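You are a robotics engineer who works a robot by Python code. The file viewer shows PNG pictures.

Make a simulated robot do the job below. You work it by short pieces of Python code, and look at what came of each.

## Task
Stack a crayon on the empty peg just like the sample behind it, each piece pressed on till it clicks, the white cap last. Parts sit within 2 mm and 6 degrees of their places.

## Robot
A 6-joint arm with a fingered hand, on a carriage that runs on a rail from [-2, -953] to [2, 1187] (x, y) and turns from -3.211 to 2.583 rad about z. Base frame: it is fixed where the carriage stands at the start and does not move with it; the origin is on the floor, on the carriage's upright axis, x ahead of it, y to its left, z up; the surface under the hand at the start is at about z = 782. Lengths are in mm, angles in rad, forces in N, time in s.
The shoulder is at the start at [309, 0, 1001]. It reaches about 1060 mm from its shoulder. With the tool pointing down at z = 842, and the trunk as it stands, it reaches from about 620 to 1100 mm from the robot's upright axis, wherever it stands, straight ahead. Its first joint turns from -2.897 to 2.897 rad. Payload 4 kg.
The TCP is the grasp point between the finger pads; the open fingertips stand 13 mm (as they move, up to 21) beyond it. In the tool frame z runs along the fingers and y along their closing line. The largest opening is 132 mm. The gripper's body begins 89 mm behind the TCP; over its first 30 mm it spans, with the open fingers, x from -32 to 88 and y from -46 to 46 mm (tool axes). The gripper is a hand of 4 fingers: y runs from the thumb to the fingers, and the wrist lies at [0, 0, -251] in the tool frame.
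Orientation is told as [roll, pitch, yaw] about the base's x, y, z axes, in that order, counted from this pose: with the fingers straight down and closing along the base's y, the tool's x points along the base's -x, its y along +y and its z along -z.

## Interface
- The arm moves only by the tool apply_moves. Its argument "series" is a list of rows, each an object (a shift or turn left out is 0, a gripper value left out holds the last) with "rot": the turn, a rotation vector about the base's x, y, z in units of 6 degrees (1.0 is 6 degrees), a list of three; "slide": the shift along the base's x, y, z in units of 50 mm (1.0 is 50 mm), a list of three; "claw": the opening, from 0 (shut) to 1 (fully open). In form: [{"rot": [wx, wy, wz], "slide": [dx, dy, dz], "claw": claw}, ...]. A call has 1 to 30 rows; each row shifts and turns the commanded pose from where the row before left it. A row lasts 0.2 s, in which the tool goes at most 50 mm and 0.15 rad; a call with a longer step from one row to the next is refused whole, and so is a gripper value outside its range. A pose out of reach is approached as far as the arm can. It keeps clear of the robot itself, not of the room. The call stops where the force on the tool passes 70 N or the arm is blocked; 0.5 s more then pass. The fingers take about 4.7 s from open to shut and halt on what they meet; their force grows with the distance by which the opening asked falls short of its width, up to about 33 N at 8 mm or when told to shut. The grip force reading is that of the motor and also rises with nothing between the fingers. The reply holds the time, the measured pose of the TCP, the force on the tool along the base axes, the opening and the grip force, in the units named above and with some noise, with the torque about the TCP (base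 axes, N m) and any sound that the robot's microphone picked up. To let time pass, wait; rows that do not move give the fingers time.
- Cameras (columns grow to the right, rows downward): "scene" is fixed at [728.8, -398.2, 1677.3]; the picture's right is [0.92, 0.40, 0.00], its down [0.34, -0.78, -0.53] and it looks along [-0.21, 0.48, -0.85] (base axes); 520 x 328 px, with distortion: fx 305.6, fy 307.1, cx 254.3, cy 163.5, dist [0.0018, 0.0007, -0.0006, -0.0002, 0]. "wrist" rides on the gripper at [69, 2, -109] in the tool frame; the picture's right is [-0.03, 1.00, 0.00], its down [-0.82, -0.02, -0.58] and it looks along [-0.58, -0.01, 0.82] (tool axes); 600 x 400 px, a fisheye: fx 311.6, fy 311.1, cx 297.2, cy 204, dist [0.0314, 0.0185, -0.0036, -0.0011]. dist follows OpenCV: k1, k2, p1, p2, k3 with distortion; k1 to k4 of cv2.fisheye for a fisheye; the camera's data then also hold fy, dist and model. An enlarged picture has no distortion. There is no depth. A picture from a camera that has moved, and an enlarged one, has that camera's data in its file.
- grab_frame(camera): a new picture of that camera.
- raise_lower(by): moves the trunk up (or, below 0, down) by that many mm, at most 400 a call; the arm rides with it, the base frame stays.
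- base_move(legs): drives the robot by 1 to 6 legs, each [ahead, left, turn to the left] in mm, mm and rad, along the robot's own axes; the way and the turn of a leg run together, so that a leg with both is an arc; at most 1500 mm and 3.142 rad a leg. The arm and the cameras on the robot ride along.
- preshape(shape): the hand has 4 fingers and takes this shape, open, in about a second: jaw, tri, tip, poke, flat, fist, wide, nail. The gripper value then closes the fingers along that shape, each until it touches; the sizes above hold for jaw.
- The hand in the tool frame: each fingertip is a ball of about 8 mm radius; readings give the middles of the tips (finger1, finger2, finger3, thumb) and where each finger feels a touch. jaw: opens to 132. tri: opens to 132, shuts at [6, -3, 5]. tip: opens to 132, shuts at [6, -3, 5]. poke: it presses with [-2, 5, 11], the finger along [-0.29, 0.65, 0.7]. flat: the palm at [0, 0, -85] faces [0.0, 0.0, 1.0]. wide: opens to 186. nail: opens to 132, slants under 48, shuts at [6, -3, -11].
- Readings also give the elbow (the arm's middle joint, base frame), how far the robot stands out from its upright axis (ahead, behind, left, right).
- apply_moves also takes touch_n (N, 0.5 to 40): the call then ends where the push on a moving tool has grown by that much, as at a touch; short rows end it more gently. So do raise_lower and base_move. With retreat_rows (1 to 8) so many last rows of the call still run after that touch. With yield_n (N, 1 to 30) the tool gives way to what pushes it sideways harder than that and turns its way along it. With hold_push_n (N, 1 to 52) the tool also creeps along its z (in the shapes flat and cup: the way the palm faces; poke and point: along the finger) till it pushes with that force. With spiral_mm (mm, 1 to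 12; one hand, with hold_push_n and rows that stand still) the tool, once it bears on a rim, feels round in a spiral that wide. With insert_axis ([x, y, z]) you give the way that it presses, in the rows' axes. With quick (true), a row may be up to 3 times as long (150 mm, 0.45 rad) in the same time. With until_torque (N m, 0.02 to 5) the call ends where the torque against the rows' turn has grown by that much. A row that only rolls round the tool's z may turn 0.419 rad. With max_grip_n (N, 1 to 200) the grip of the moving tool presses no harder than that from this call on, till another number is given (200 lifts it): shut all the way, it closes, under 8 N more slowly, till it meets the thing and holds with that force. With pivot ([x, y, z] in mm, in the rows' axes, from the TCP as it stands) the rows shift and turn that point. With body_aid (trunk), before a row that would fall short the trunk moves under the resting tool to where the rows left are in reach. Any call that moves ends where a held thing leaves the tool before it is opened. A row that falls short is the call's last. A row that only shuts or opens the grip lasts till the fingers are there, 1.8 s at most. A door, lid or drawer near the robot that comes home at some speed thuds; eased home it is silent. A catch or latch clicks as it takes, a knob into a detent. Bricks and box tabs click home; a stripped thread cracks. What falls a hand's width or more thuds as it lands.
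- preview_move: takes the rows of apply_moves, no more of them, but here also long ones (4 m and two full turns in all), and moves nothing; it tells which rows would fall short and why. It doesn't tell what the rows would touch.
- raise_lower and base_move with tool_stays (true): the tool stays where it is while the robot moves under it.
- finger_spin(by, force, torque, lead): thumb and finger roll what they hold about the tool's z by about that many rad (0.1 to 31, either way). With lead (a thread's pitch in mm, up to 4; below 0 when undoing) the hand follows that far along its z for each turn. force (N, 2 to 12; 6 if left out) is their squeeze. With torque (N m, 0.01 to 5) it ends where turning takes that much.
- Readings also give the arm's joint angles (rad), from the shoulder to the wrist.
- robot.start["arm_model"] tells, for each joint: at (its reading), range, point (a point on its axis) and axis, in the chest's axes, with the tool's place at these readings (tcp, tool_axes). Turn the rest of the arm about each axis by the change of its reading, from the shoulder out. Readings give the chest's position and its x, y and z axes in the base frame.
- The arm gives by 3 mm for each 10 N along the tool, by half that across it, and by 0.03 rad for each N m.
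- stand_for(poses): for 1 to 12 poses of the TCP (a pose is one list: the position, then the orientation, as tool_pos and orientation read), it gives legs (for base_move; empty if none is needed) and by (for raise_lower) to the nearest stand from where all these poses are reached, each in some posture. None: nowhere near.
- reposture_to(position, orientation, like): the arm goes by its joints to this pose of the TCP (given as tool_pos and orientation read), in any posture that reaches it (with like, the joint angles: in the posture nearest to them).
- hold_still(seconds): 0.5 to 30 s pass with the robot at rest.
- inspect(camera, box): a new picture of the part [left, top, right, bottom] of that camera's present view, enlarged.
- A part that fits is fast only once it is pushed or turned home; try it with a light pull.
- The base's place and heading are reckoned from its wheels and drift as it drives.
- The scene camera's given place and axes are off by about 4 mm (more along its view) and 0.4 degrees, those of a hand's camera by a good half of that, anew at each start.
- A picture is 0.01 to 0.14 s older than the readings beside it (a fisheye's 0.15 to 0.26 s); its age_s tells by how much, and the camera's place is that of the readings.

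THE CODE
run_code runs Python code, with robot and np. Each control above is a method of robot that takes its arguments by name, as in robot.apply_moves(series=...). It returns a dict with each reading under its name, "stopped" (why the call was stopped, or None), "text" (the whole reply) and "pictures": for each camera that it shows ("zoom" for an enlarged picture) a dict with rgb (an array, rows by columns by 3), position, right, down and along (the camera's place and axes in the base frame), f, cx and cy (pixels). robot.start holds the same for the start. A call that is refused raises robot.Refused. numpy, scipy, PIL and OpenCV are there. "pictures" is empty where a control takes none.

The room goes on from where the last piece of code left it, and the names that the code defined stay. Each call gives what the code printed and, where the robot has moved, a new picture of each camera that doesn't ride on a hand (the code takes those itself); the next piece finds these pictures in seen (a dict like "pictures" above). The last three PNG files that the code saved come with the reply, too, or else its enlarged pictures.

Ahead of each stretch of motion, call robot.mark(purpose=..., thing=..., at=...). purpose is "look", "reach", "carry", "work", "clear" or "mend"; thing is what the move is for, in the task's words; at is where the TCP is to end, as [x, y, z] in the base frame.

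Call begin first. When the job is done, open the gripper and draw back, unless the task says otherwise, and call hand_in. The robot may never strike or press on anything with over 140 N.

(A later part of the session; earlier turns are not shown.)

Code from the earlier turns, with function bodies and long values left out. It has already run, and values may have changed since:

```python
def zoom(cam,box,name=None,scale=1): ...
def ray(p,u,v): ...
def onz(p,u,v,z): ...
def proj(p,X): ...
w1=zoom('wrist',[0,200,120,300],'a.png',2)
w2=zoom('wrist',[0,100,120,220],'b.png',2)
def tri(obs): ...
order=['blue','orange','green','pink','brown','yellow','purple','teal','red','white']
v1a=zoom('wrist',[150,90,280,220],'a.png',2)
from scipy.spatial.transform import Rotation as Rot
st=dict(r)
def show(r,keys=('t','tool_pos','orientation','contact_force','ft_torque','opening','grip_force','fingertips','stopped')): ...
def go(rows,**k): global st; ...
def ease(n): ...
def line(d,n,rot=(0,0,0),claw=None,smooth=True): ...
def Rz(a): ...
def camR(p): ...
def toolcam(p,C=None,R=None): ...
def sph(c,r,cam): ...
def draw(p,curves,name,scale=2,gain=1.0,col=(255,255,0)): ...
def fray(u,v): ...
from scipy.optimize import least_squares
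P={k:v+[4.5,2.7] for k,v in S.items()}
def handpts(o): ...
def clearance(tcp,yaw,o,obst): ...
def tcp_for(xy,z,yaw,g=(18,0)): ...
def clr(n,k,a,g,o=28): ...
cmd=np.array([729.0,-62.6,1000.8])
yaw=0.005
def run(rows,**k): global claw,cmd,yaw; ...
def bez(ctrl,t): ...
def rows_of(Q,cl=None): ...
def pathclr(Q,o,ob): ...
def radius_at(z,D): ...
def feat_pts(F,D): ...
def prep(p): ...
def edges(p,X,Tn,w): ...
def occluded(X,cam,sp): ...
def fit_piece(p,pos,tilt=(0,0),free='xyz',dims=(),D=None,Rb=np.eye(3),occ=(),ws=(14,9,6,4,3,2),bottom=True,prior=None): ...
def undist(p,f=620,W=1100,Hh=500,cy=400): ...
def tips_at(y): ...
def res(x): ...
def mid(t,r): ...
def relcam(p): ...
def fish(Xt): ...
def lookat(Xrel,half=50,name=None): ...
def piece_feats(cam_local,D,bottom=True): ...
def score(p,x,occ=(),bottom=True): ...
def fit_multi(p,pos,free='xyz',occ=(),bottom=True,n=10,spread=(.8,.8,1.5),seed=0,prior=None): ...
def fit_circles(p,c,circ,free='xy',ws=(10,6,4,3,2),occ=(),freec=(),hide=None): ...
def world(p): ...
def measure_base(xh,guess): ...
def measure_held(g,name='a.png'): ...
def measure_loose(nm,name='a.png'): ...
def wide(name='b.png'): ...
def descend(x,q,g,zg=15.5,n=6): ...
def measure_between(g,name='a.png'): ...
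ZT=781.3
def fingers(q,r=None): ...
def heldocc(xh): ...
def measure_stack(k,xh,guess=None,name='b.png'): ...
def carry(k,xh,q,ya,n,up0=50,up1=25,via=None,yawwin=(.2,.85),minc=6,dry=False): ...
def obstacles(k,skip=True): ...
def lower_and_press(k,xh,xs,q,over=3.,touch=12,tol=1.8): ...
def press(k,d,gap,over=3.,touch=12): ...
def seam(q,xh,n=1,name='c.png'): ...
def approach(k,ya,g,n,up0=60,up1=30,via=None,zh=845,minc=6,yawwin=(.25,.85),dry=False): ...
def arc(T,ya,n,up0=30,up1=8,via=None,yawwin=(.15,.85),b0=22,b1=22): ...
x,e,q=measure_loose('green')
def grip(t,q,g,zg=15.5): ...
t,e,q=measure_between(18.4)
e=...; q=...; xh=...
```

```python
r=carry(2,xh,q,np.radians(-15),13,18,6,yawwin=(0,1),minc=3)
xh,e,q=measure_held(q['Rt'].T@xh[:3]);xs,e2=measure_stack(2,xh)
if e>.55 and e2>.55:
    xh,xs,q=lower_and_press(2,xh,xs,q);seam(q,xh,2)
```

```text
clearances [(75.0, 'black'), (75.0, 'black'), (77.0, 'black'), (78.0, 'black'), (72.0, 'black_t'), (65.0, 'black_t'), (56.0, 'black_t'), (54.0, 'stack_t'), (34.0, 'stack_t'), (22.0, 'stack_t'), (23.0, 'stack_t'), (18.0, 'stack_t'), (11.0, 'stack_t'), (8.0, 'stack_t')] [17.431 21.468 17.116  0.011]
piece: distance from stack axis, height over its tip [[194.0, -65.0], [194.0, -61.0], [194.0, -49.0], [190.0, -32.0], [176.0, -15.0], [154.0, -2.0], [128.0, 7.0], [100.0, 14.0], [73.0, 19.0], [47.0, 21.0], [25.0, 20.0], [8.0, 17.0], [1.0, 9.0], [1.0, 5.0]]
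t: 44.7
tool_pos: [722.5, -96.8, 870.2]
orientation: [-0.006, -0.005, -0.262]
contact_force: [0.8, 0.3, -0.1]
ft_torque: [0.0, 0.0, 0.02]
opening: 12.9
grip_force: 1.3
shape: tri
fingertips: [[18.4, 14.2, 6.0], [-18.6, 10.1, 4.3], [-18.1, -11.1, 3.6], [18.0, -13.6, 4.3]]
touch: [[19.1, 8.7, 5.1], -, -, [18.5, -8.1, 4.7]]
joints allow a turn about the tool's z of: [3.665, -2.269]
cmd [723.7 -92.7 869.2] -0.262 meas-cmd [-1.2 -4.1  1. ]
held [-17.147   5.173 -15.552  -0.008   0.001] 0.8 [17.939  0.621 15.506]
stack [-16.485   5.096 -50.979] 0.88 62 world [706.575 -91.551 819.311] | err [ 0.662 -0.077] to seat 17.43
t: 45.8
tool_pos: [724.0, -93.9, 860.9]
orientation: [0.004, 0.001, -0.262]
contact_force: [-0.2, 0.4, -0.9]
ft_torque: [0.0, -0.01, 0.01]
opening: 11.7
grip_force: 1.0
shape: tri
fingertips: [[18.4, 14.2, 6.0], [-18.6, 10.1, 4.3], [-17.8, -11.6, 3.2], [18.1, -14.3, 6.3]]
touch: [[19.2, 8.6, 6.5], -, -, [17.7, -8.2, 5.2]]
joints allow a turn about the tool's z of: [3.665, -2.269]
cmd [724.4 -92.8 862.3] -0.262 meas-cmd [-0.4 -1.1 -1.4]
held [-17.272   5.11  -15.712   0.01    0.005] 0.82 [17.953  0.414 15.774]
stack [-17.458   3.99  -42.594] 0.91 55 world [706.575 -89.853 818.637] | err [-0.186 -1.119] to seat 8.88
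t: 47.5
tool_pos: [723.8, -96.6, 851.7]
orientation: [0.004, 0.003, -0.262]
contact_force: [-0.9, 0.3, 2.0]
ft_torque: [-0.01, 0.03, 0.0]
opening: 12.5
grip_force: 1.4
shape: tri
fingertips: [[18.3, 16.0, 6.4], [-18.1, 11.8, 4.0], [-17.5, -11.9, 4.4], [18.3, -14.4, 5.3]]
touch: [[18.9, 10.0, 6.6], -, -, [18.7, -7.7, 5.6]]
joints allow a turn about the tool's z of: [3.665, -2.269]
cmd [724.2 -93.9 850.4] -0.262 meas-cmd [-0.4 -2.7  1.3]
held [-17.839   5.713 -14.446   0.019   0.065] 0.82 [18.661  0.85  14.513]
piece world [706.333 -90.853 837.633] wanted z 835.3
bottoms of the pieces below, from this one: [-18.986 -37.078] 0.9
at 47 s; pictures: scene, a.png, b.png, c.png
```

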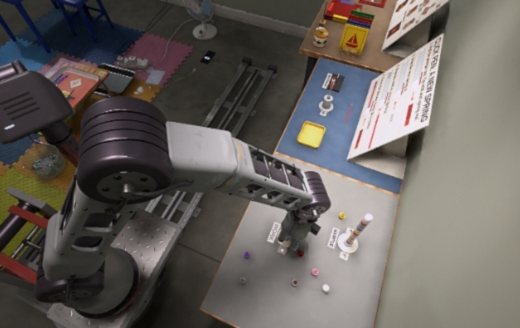

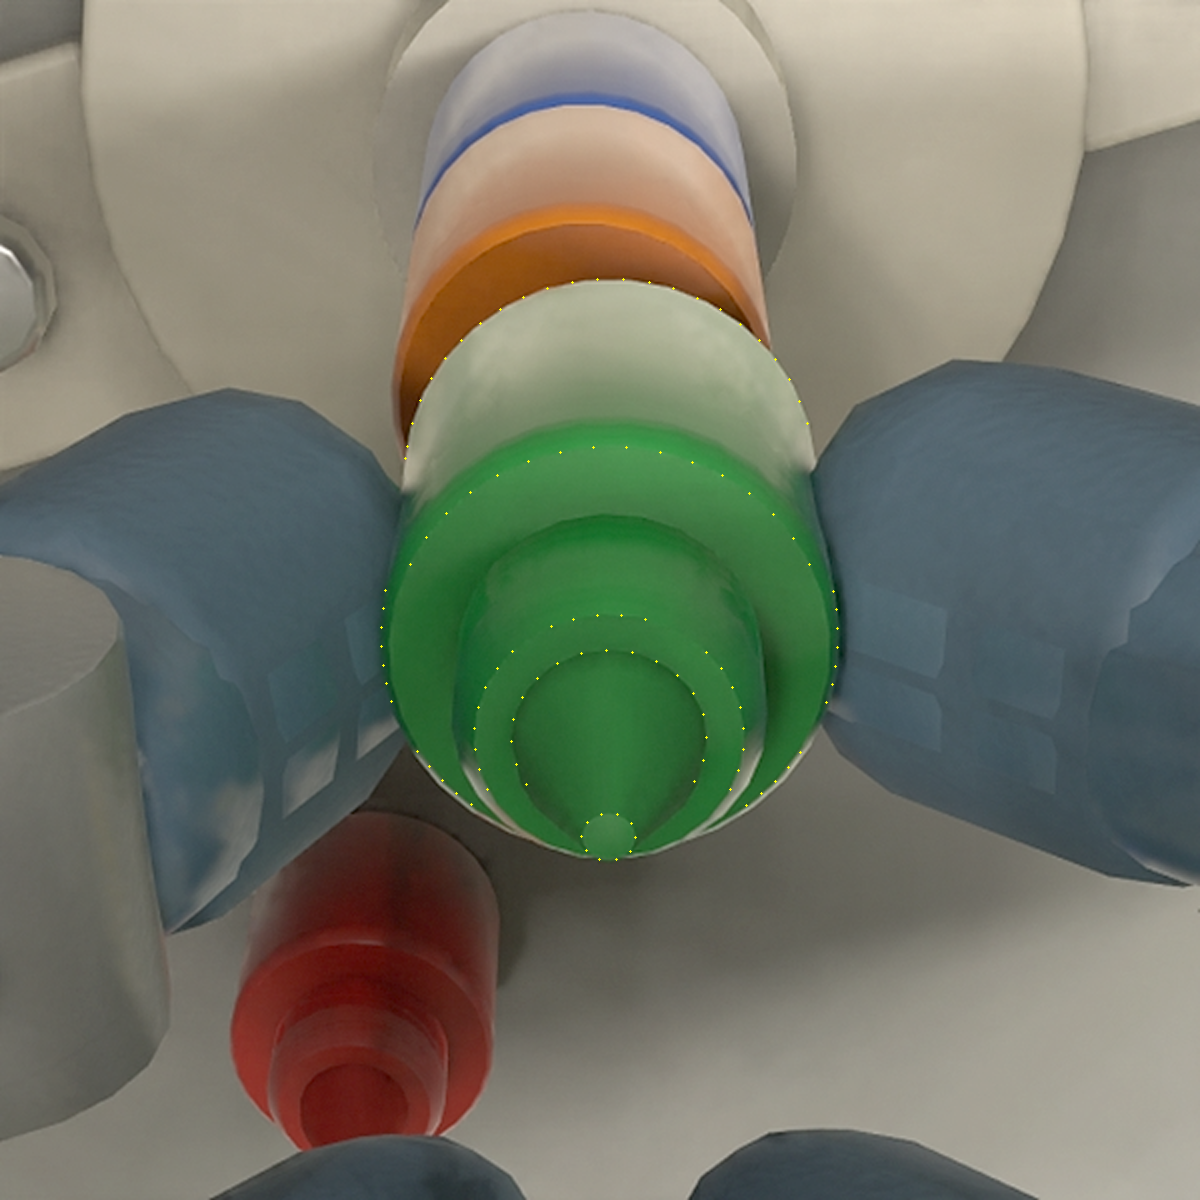

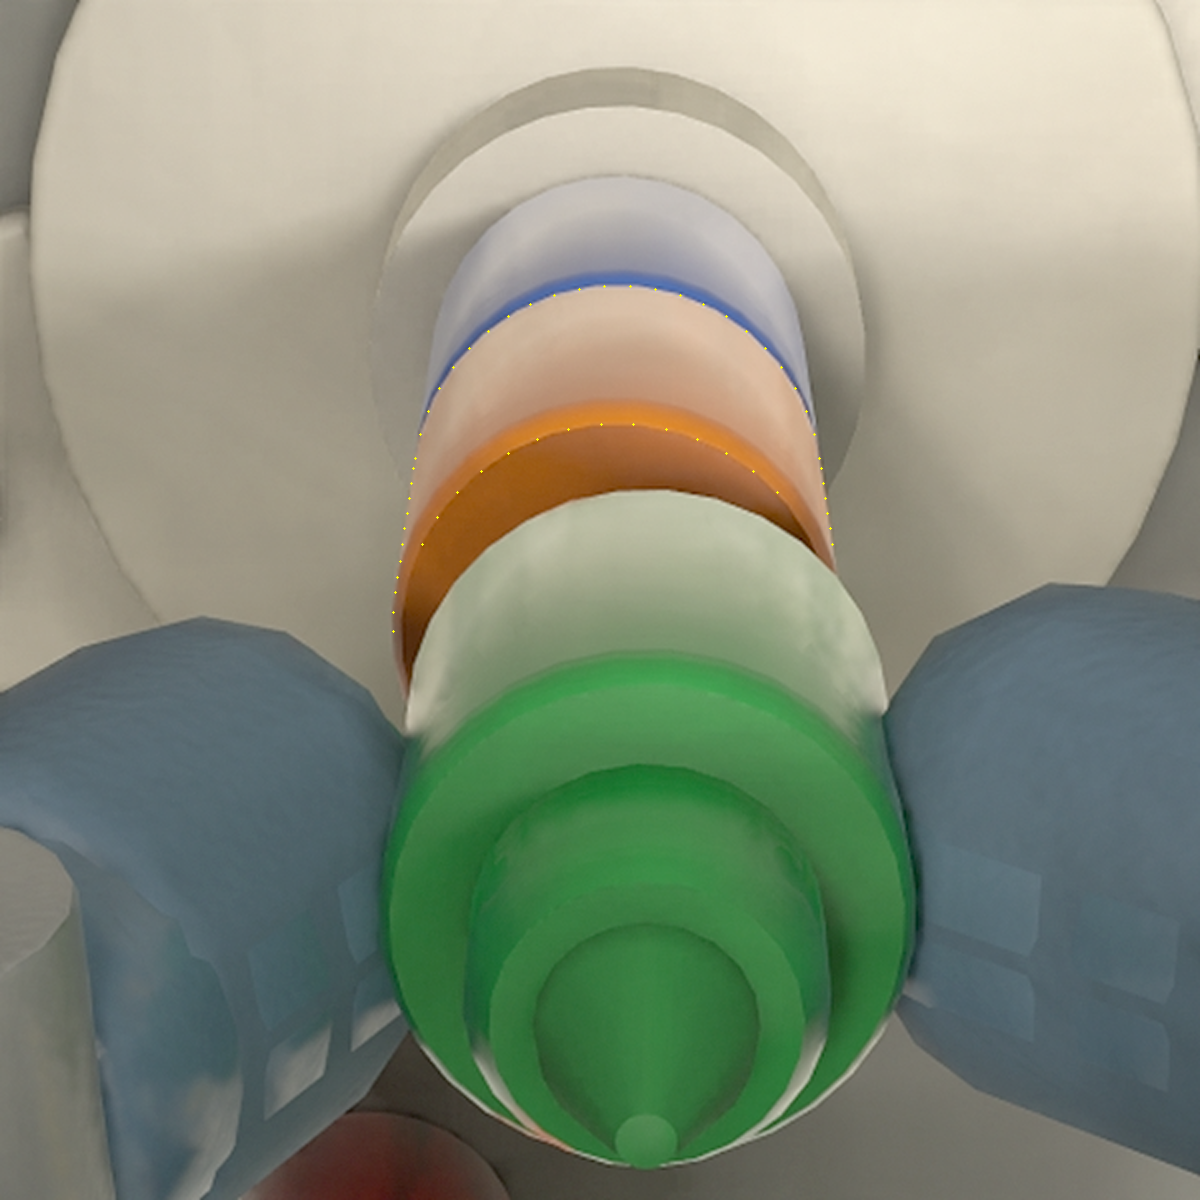

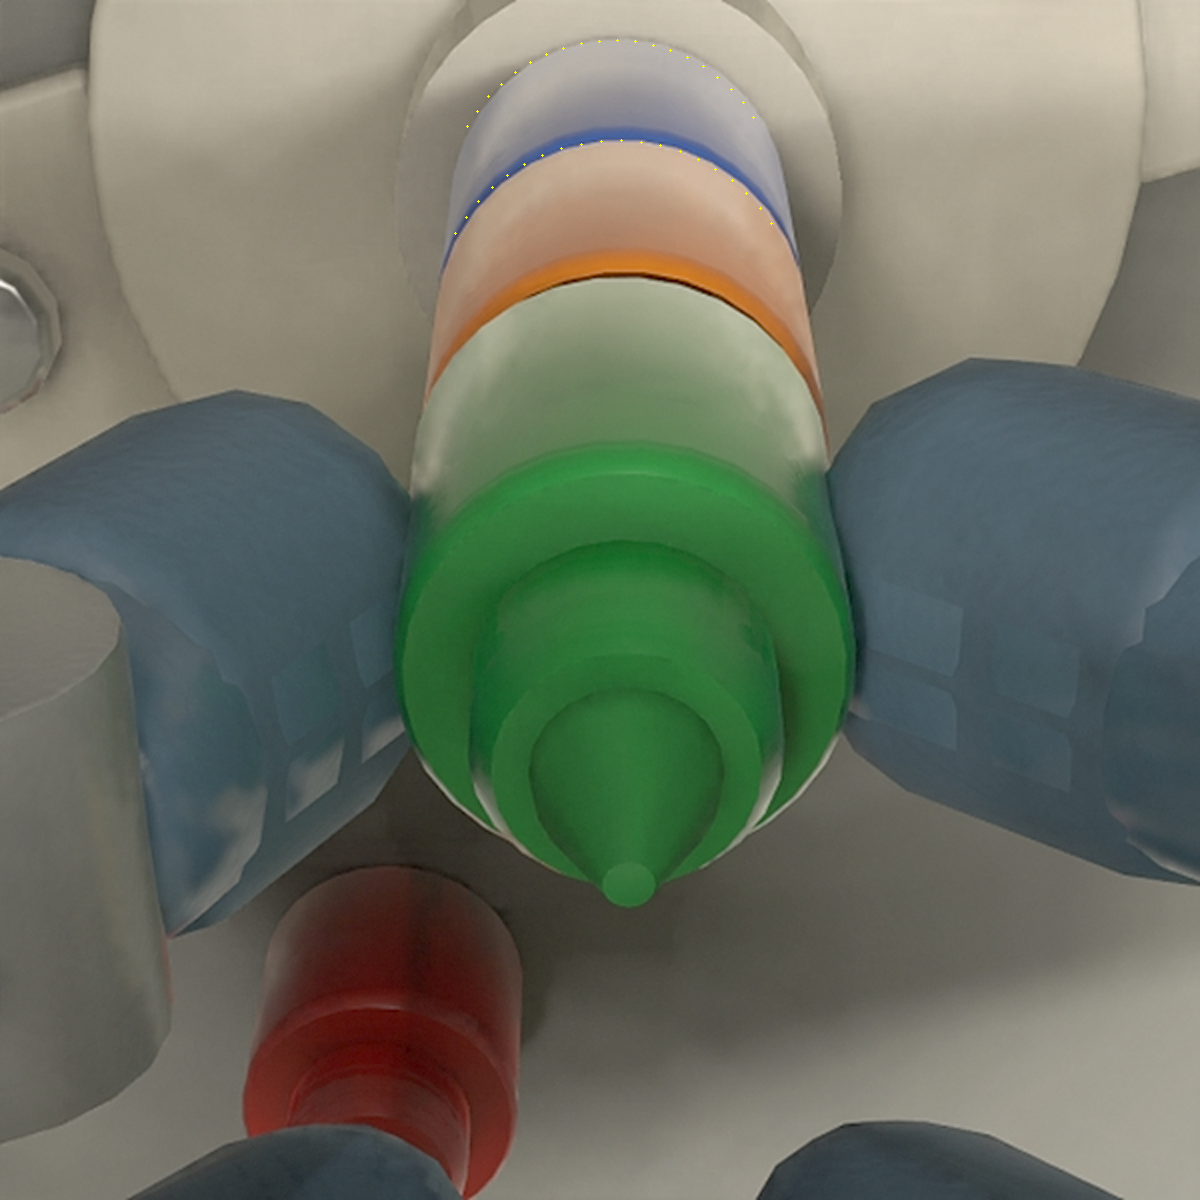

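```python
robot.mark(purpose="work",thing="green piece",at=[float(cmd[0]),float(cmd[1]),float(cmd[2]-2)])
r=run([{'claw':0.},{}],max_grip_n=13)
xh,e,q=measure_held(q['Rt'].T@xh[:3]-[0,0,.7]);seam(q,xh,2)
if 'snap' not in r['text']:
    r=run(line([-.5,.2,-3],3,smooth=False),touch_n=10)
    xh,e,q=measure_held(q['Rt'].T@xh[:3]-[0,0,.7]);seam(q,xh,2)
```

```text
t: 48.4
tool_pos: [723.7, -96.5, 851.5]
orientation: [0.004, 0.003, -0.262]
contact_force: [0.3, 0.4, 1.8]
mean force: [-0.02, 0.24, 1.68]
ft_torque: [0.03, 0.03, 0.03]
opening: 12.0
grip_force: 13.1
shape: tri
fingertips: [[18.2, 13.8, 4.8], [-17.3, 4.9, 1.4], [-17.4, -5.4, 0.9], [17.3, -13.1, 4.7]]
touch: [[18.5, 8.6, 4.5], -, -, [17.7, -7.7, 5.4]]
joints allow a turn about the tool's z of: [3.665, -2.269]
cmd [724.2 -93.9 850.4] -0.262 meas-cmd [-0.5 -2.6  1.1]
held [-17.651   5.61  -13.901   0.018   0.039] 0.8 [18.459  0.805 13.959]
bottoms of the pieces below, from this one: [-19.489 -37.609] 0.89
t: 49.3
tool_pos: [723.6, -96.4, 849.4]
orientation: [0.006, 0.003, -0.262]
contact_force: [1.7, -0.5, 7.4]
ft_torque: [0.03, 0.13, 0.0]
opening: 12.1
grip_force: 12.7
shape: tri
fingertips: [[18.2, 13.8, 4.8], [-17.3, 4.9, 1.4], [-17.4, -5.4, 0.9], [17.3, -13.1, 4.7]]
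touch: [[17.9, 8.9, 5.5], -, -, [18.2, -8.5, 5.3]]
joints allow a turn about the tool's z of: [3.665, -2.269]
heard: snap
cmd [723.7 -93.7 847.4] -0.262 meas-cmd [-0.1 -2.7  2. ]
held [-16.991   5.375 -13.415   0.002  -0.003] 0.8 [17.774  0.686 13.46 ]
bottoms of the pieces below, from this one: [-17.86  -35.695] 0.25
at 49 s; pictures: scene, a.png, c.png
```

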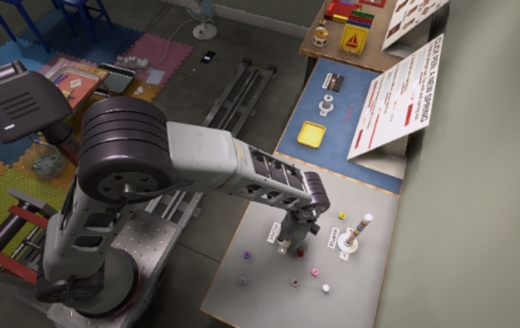

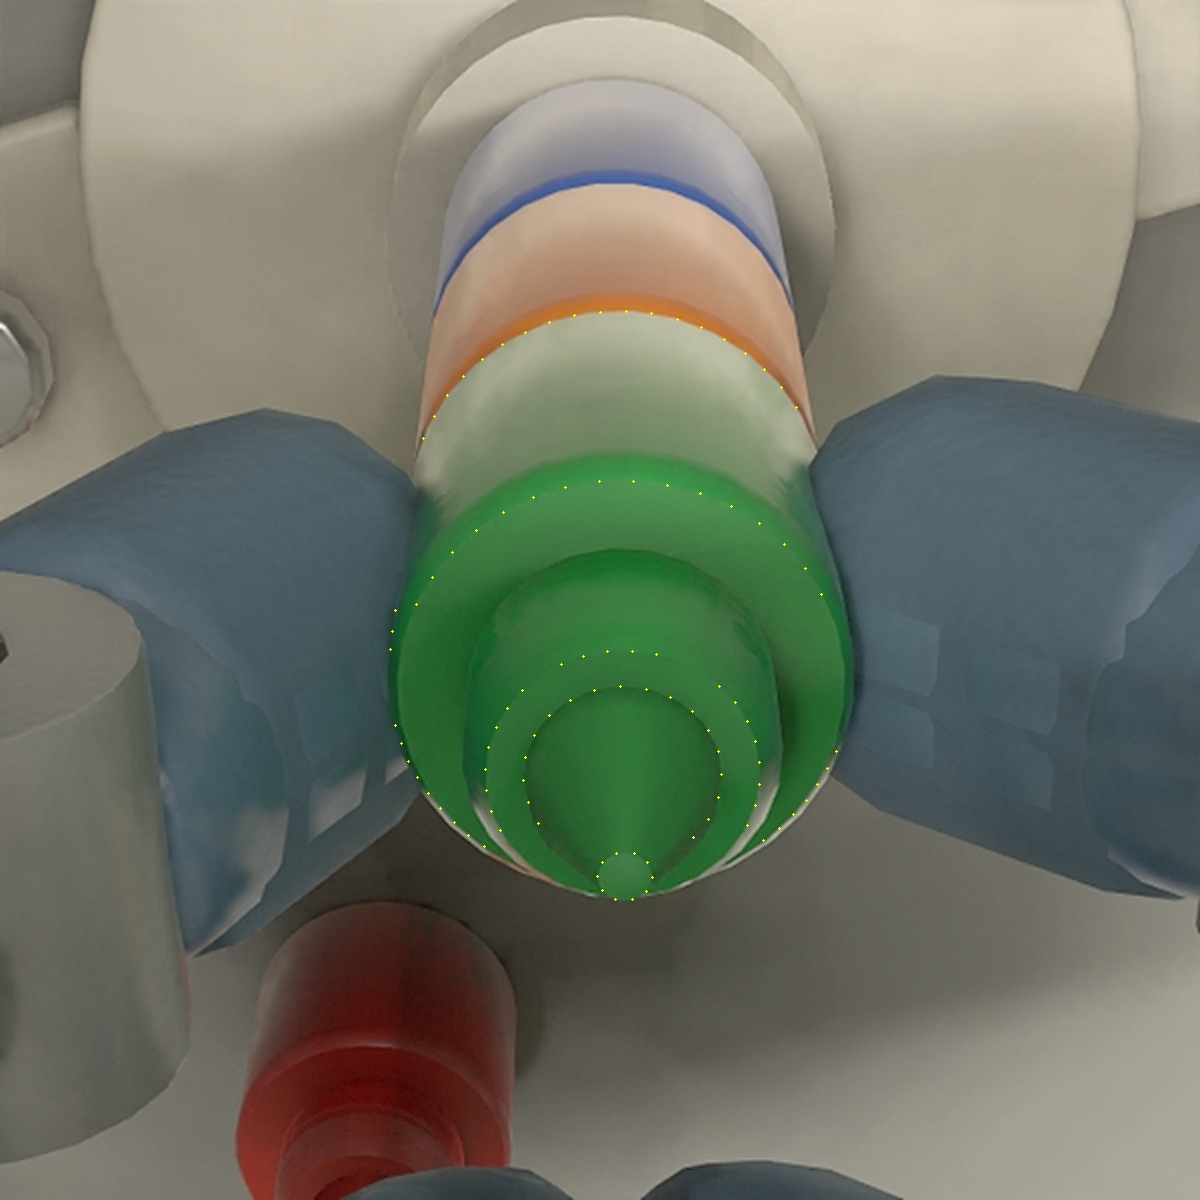

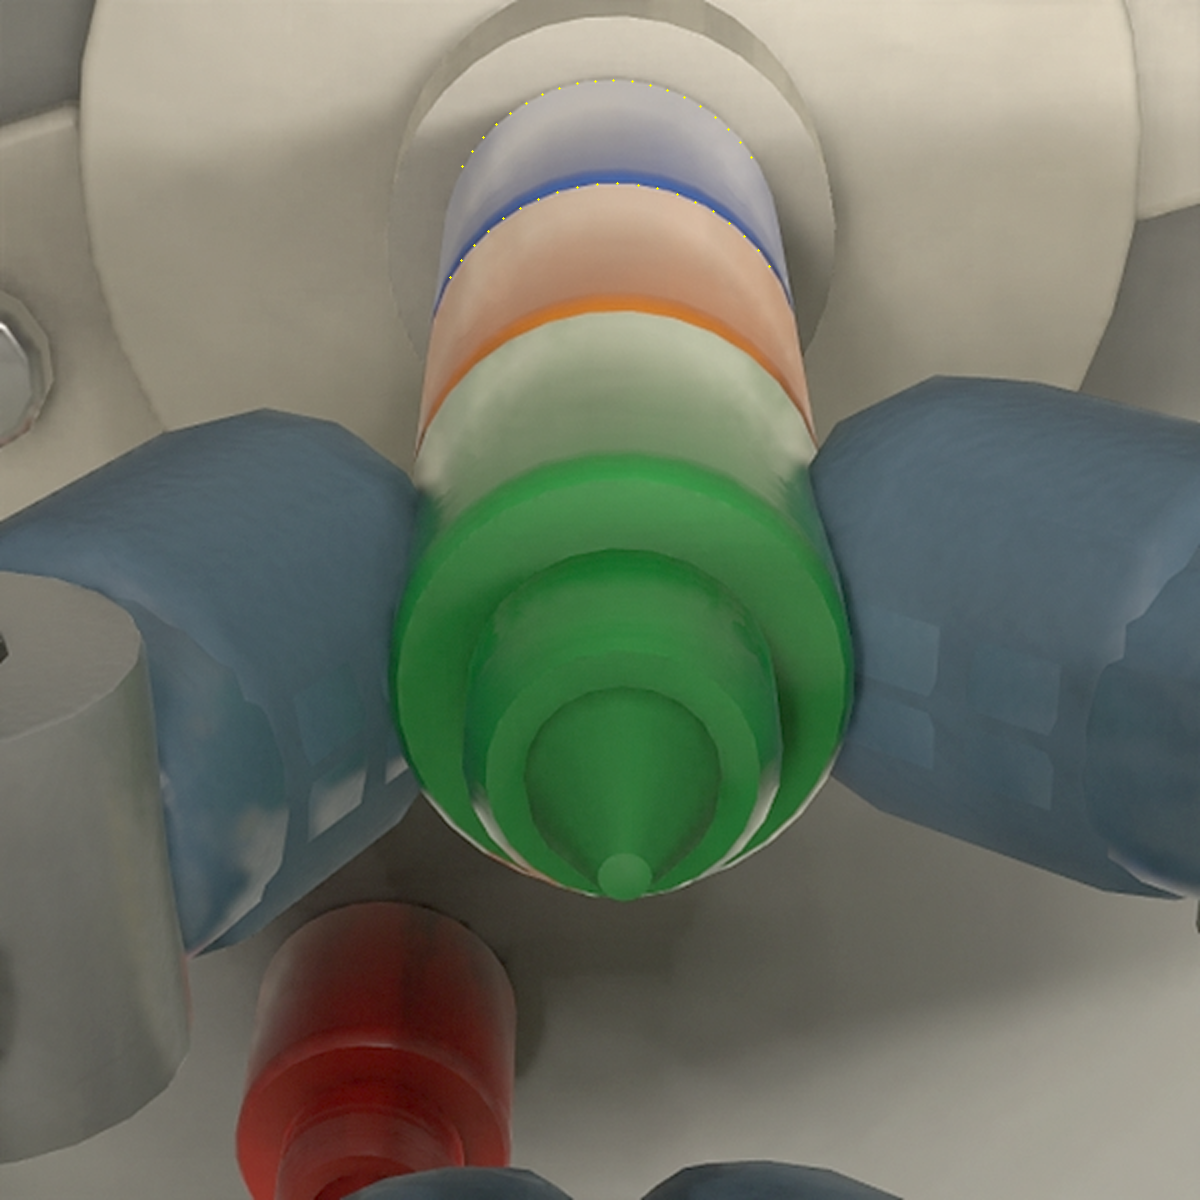

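```python
def cap_model(cam,c,tilt,prof):
    "outline of a body of revolution: bottom arc, sides, dome"
    R=Rot.from_rotvec([tilt[0],tilt[1],0]).as_matrix();cl=R.T@(cam-c);az=np.arctan2(cl[1],cl[0]);h=np.arccos(9/np.hypot(*cl[:2]));X=[];T=[]
    for a in az+np.linspace(-h,h,30): X.append([9*np.cos(a),9*np.sin(a),.35]);T.append([-np.sin(a),np.cos(a),0])
    for a in (az-h,az+h):
        for z in np.linspace(2,prof[0]-1,12): X.append([9*np.cos(a),9*np.sin(a),z]);T.append([0,0,1])
    # dome: half ellipsoid from prof[0] to prof[1]
    sc=np.array([9,9,prof[1]-prof[0]]);o=np.array([0,0,prof[0]]);S_=sph(np.zeros(3),1.,(cl-o)/sc)*sc+o;Tn=np.gradient(S_,axis=0);Tn/=np.linalg.norm(Tn,axis=1)[:,None];m=S_[:,2]>prof[0]
    X=np.vstack([X,S_[m]]);T=np.vstack([T,Tn[m]]);return X@R.T+c,T@R.T
CAP=[20.,26.]
def fit_cap(p,c,free='xy',prof=None,tilt=(0,0),ws=(12,8,5,3,2),occ=(),prior=None):
    x=np.r_[c,tilt,CAP if prof is None else prof].astype(float);idx=[i for i,k in enumerate('xyzabhH') if k in free]
    for w in ws:
        X,T=cap_model(p['position'],x[:3],x[3:5],x[5:]);e,n,wt=edges(p,X,T,w);wt=wt*~occluded(X,p['position'],occ)
        R=Rot.from_rotvec([x[3],x[4],0]).as_matrix();L=(X-x[:3])@R;x0=x.copy()
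        def res(y):
            z=x0.copy();z[idx]=y;M=L.copy();m=L[:,2]>x0[5];M[m,2]=z[5]+(L[m,2]-x0[5])*(z[6]-z[5])/(x0[6]-x0[5])
            out=((proj(p,M@Rot.from_rotvec([z[3],z[4],0]).as_matrix().T+z[:3])-e)*n).sum(1)*wt
            return out if prior is None else np.r_[out,prior(z)]
        s=least_squares(res,x[idx],loss='cauchy' if w<7 else 'soft_l1',f_scale=max(.5,w/5),x_scale=[[1,1,1,.02,.02,1,1][i] for i in idx]);x[idx]=s.x
    return x,X[wt>0],round(float(np.median(np.abs(s.fun[:len(wt)][wt>0]))),2)
for i,z in enumerate((v1a,w1,w2)):
    Wz=world(z);x,X,e=fit_cap(Wz,np.r_[P['white'],781.5],'xyhH');print(x,e)
    if i==1: draw(Wz,[X],'a.png')
qc=lookat(np.r_[P['white'],795]-cmd,40);x,X,e=fit_cap(qc,np.r_[P['white'],781.5]-qc['tcp'],'xyhH',occ=fingers(qc));print(x,x[:3]+qc['tcp'],e);draw(qc,[X],'b.png')
def best(k,A=range(-120,121,3)):
    A=list(A);n=order[k]
    for g in (18,-18):
        c=[clr(n,k,a,g) for a in A];print(n,g,[(A[i],*c[i]) for i in range(len(A)) if c[i][0]>3])
best(3)
```

```text
[ 849.993 -183.232  781.5      0.       0.      21.995   32.955] 0.21
[ 850.383 -184.005  781.5      0.       0.      23.529   31.17 ] 0.21
[ 850.449 -184.046  781.5      0.       0.      23.431   31.21 ] 0.23
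[126.579 -88.953 -66.831   0.      0.     18.981  31.317] [ 849.169 -184.703  781.5  ] 0.33
pink 18 [(81, 5.0, 'white'), (84, 4.0, 'red_t')]
pink -18 [(-99, 5.0, 'white'), (-96, 4.0, 'red_t'), (-54, 4.0, 'red'), (-51, 4.0, 'red'), (-48, 6.0, 'red'), (-45, 7.0, 'red'), (-42, 8.0, 'red'), (-39, 9.0, 'brown_t'), (-36, 10.0, 'brown_t'), (-33, 10.0, 'brown_t'), (-30, 11.0, 'brown_t'), (-27, 10.0, 'red'), (-24, 9.0, 'red'), (-21, 8.0, 'red'), (-18, 7.0, 'red'), (-15, 5.0, 'brown_t')]
at 49 s; pictures: a.png, b.png
```

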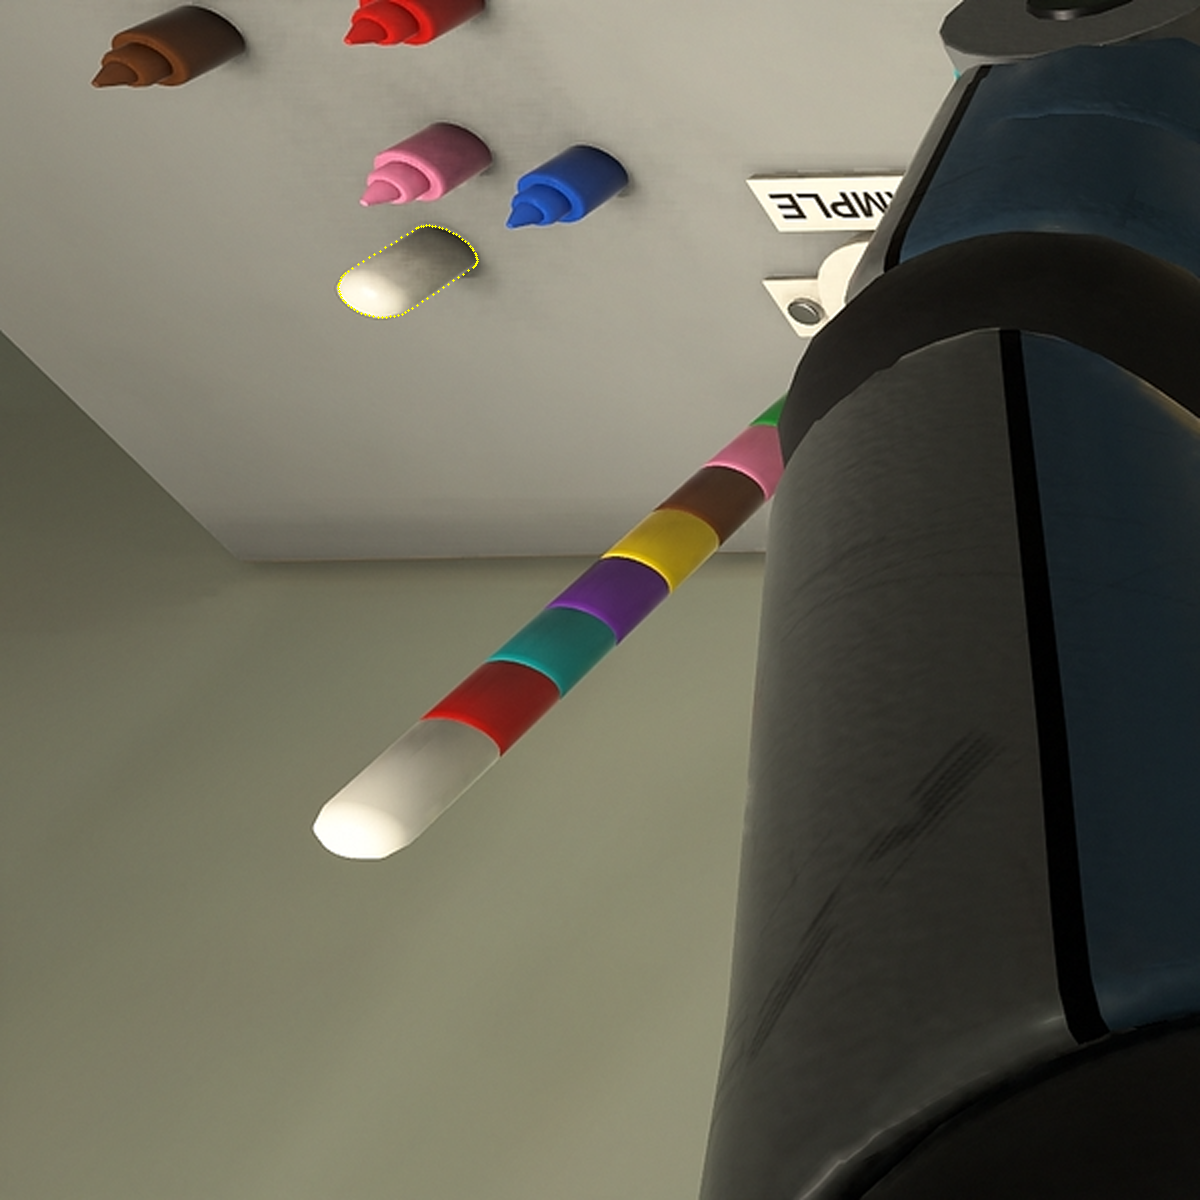

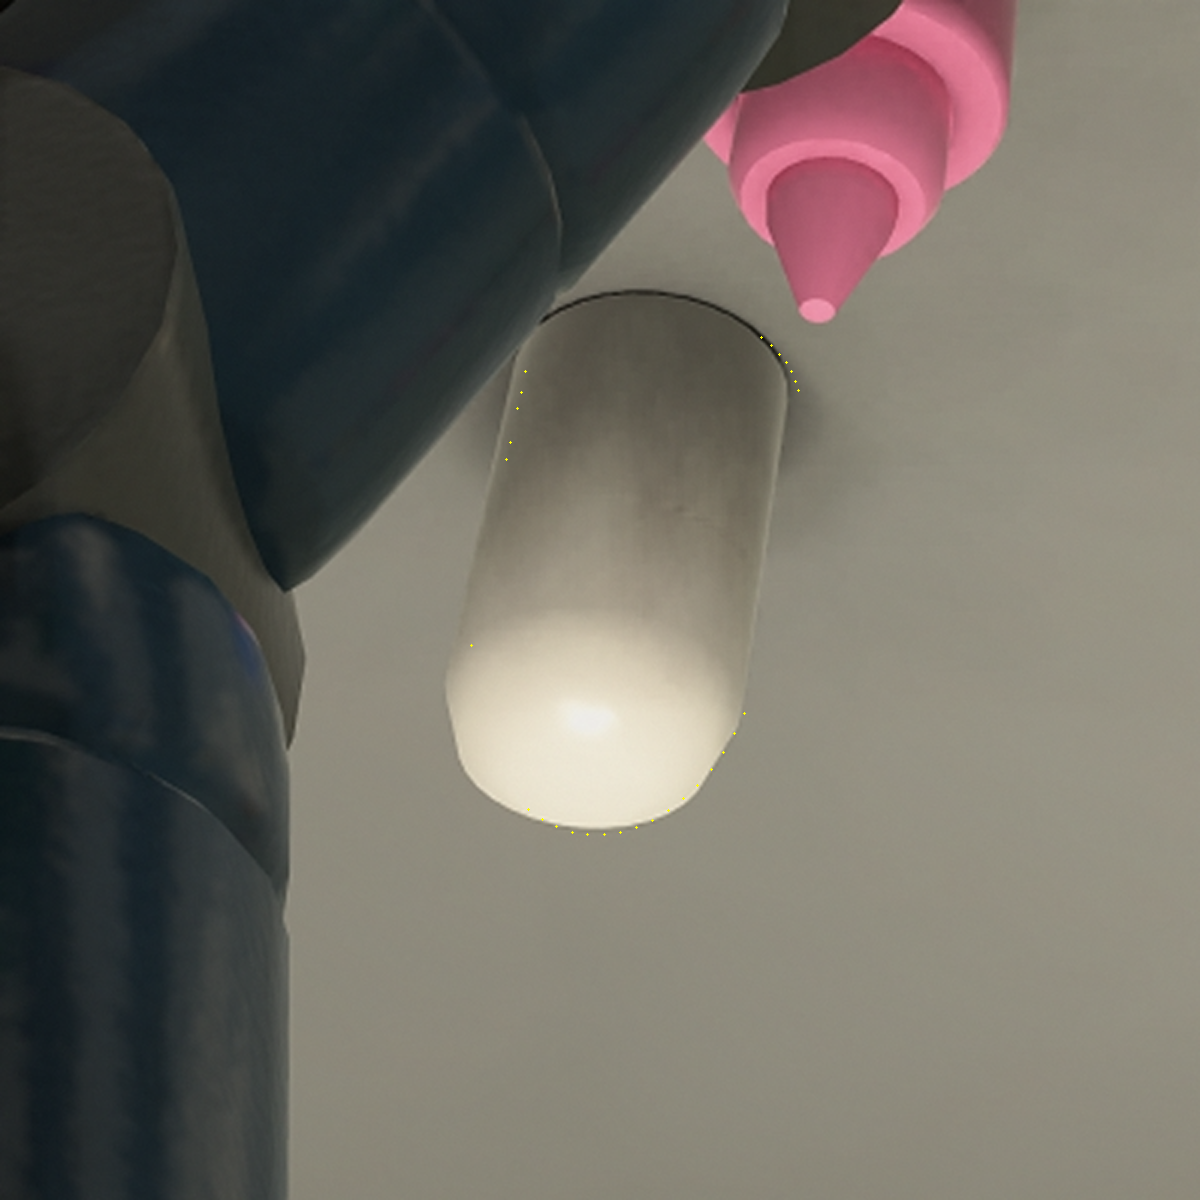

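```python
P['white']=np.array([850.,-184.]);P['peg']=np.array([706.3,-89.6]);ZT=781.7
r=approach(3,np.radians(-30),-18,10,28,8,yawwin=(0,1))
x,e,q=measure_loose('pink');wide()
```

```text
clearances [(4.0, 'stack'), (4.0, 'stack'), (4.0, 'stack'), (9.0, 'stack_t'), (14.0, 'stack_t'), (28.0, 'stack_t'), (46.0, 'stack'), (46.0, 'pink_t'), (35.0, 'pink_t'), (25.0, 'pink_t'), (22.0, 'pink_t')] [17.325 11.71  15.83   0.052]
t: 51.9
tool_pos: [723.7, -94.8, 849.6]
orientation: [0.004, 0.001, -0.262]
contact_force: [-0.2, 0.1, 0.3]
mean force: [0.03, -0.04, 0.39]
ft_torque: [0.0, 0.02, 0.02]
opening: 29.2
grip_force: 0.0
shape: tri
fingertips: [[18.2, 23.2, 5.1], [-18.6, 21.9, 4.7], [-18.0, -21.4, 4.5], [18.2, -21.8, 4.7]]
joints allow a turn about the tool's z of: [3.665, -2.269]
cmd [723.7 -93.7 847.4] -0.262 meas-cmd [-0.  -1.1  2.2]
t: 54.2
tool_pos: [795.1, -144.5, 843.6]
orientation: [-0.001, 0.004, -0.521]
contact_force: [0.8, 0.3, -1.1]
ft_torque: [-0.01, 0.01, -0.01]
opening: 29.2
grip_force: 0.0
shape: tri
fingertips: [[18.2, 23.2, 5.1], [-18.6, 21.9, 4.7], [-18.0, -21.4, 4.5], [18.2, -21.8, 4.7]]
joints allow a turn about the tool's z of: [3.491, -2.443]
cmd [ 796.5 -142.9  845. ] -0.524 meas-cmd [-1.4 -1.6 -1.4]
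pink [ 16.256  -9.8   -61.824] 0.74 tool [-19.138  -0.246  61.775] world [ 811.312 -154.211  781.304]
at 54 s; pictures: scene, a.png, b.png
```

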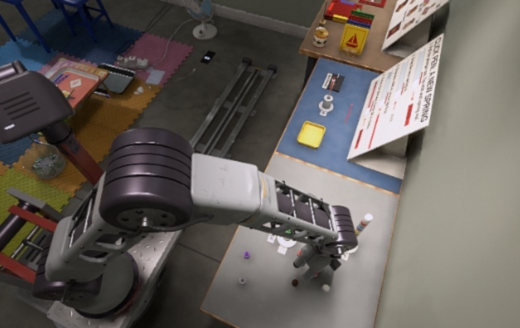

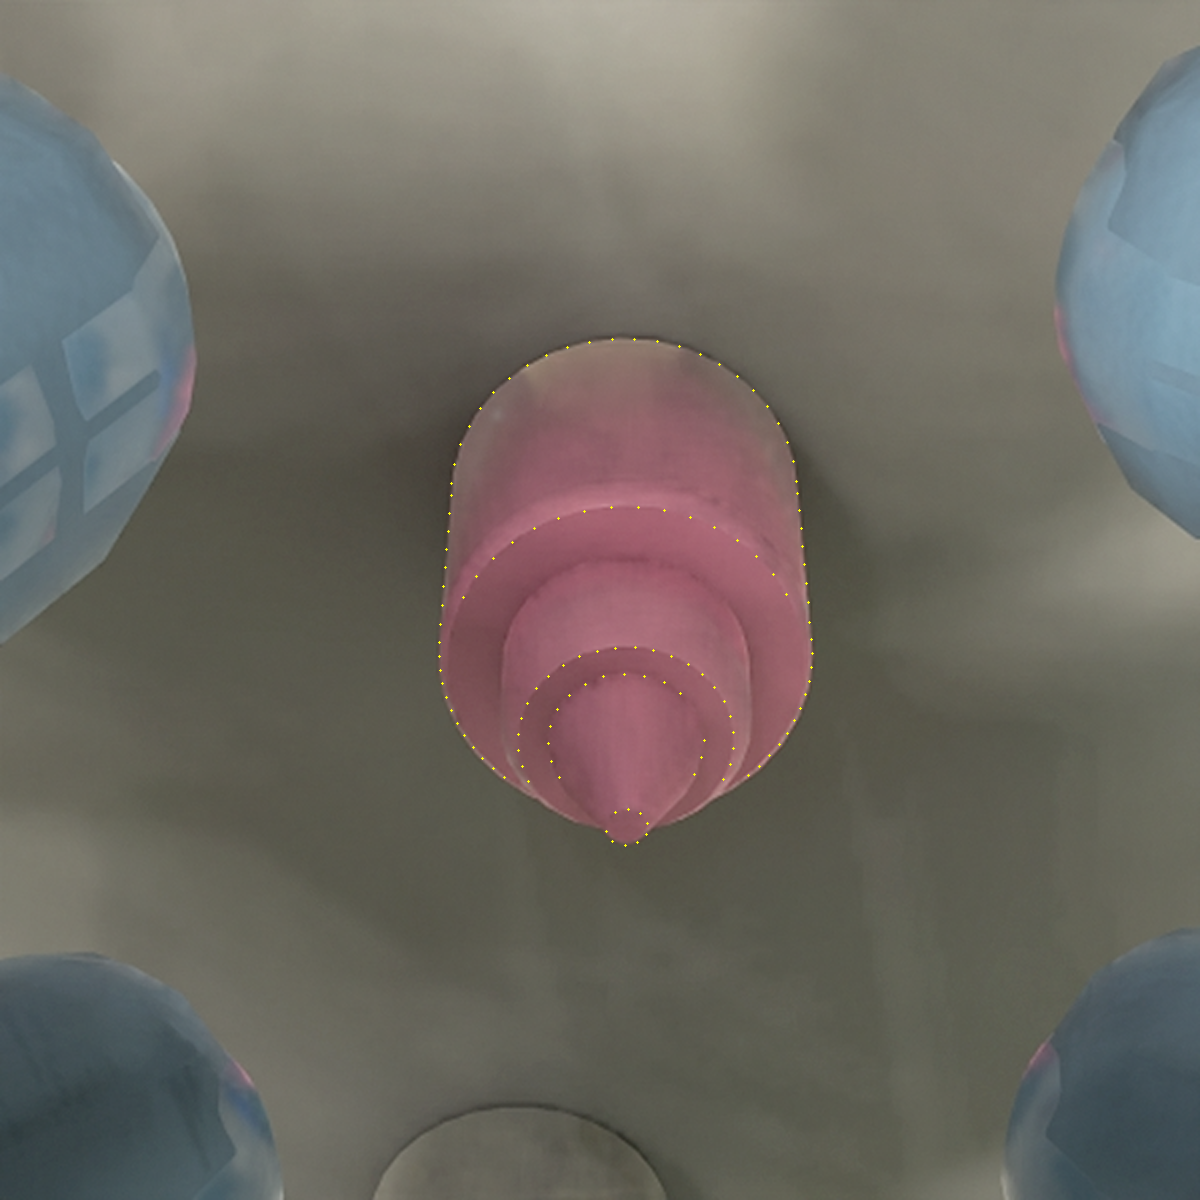

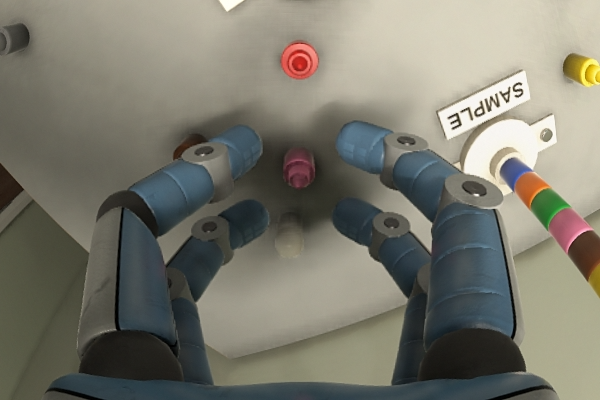

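```python
def grip(t,q,g,zg=15.5):
    dt=t-[g,0,zg];assert np.abs(dt).max()<4.5
    rows=[]
    if abs(dt[0])>.7 or abs(dt[1])>1.4 or dt[2]>1.5: rows=line(q['Rt']@(dt*[.7,.6,dt[2]>0]),2,claw=23/132)
    return run(rows+[{'claw':0.},{}],max_grip_n=13 if g>0 else 18)
r=descend(x,q,-18.6)
t,e,q=measure_between(-18.5)
if e>.55:
    r=grip(t,q,-18.5);xh,e,q=measure_held([-18,0,14.3],'c.png');wide()
```

```text
d [  0.191  -0.507 -46.276]
t: 55.8
tool_pos: [796.0, -145.2, 798.4]
orientation: [-0.001, 0.004, -0.52]
contact_force: [-0.4, 0.5, 0.2]
ft_torque: [0.01, 0.0, 0.01]
opening: 29.2
grip_force: 0.1
shape: tri
fingertips: [[18.2, 23.2, 5.1], [-18.6, 21.9, 4.7], [-18.0, -21.4, 4.5], [18.2, -21.8, 4.7]]
joints allow a turn about the tool's z of: [3.491, -2.443]
cmd [ 796.7 -143.4  798.7] -0.524 meas-cmd [-0.7 -1.8 -0.3]
between [-17.542  -0.809  17.321] 0.74
t: 58.7
tool_pos: [794.7, -147.1, 798.2]
orientation: [-0.001, 0.003, -0.52]
contact_force: [-1.1, 0.2, 0.2]
mean force: [-0.17, -0.08, 0.28]
ft_torque: [-0.03, 0.02, -0.02]
opening: 1.5
grip_force: 3.0
shape: tri
fingertips: [[17.7, 5.1, 6.1], [-18.4, 14.7, 5.1], [-17.8, -14.9, 4.6], [17.9, -7.1, 5.7]]
touch: [-, [-17.5, 9.1, 5.8], [-17.6, -9.0, 3.9], -]
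joints allow a turn about the tool's z of: [3.491, -2.443]
cmd [ 795.9 -143.5  796.9] -0.524 meas-cmd [-1.2 -3.6  1.3]
held [ 16.403  -9.106 -14.283   0.004  -0.011] 0.78 [-18.818   0.334  14.204]
at 59 s; pictures: scene, a.png, c.png, b.png
```

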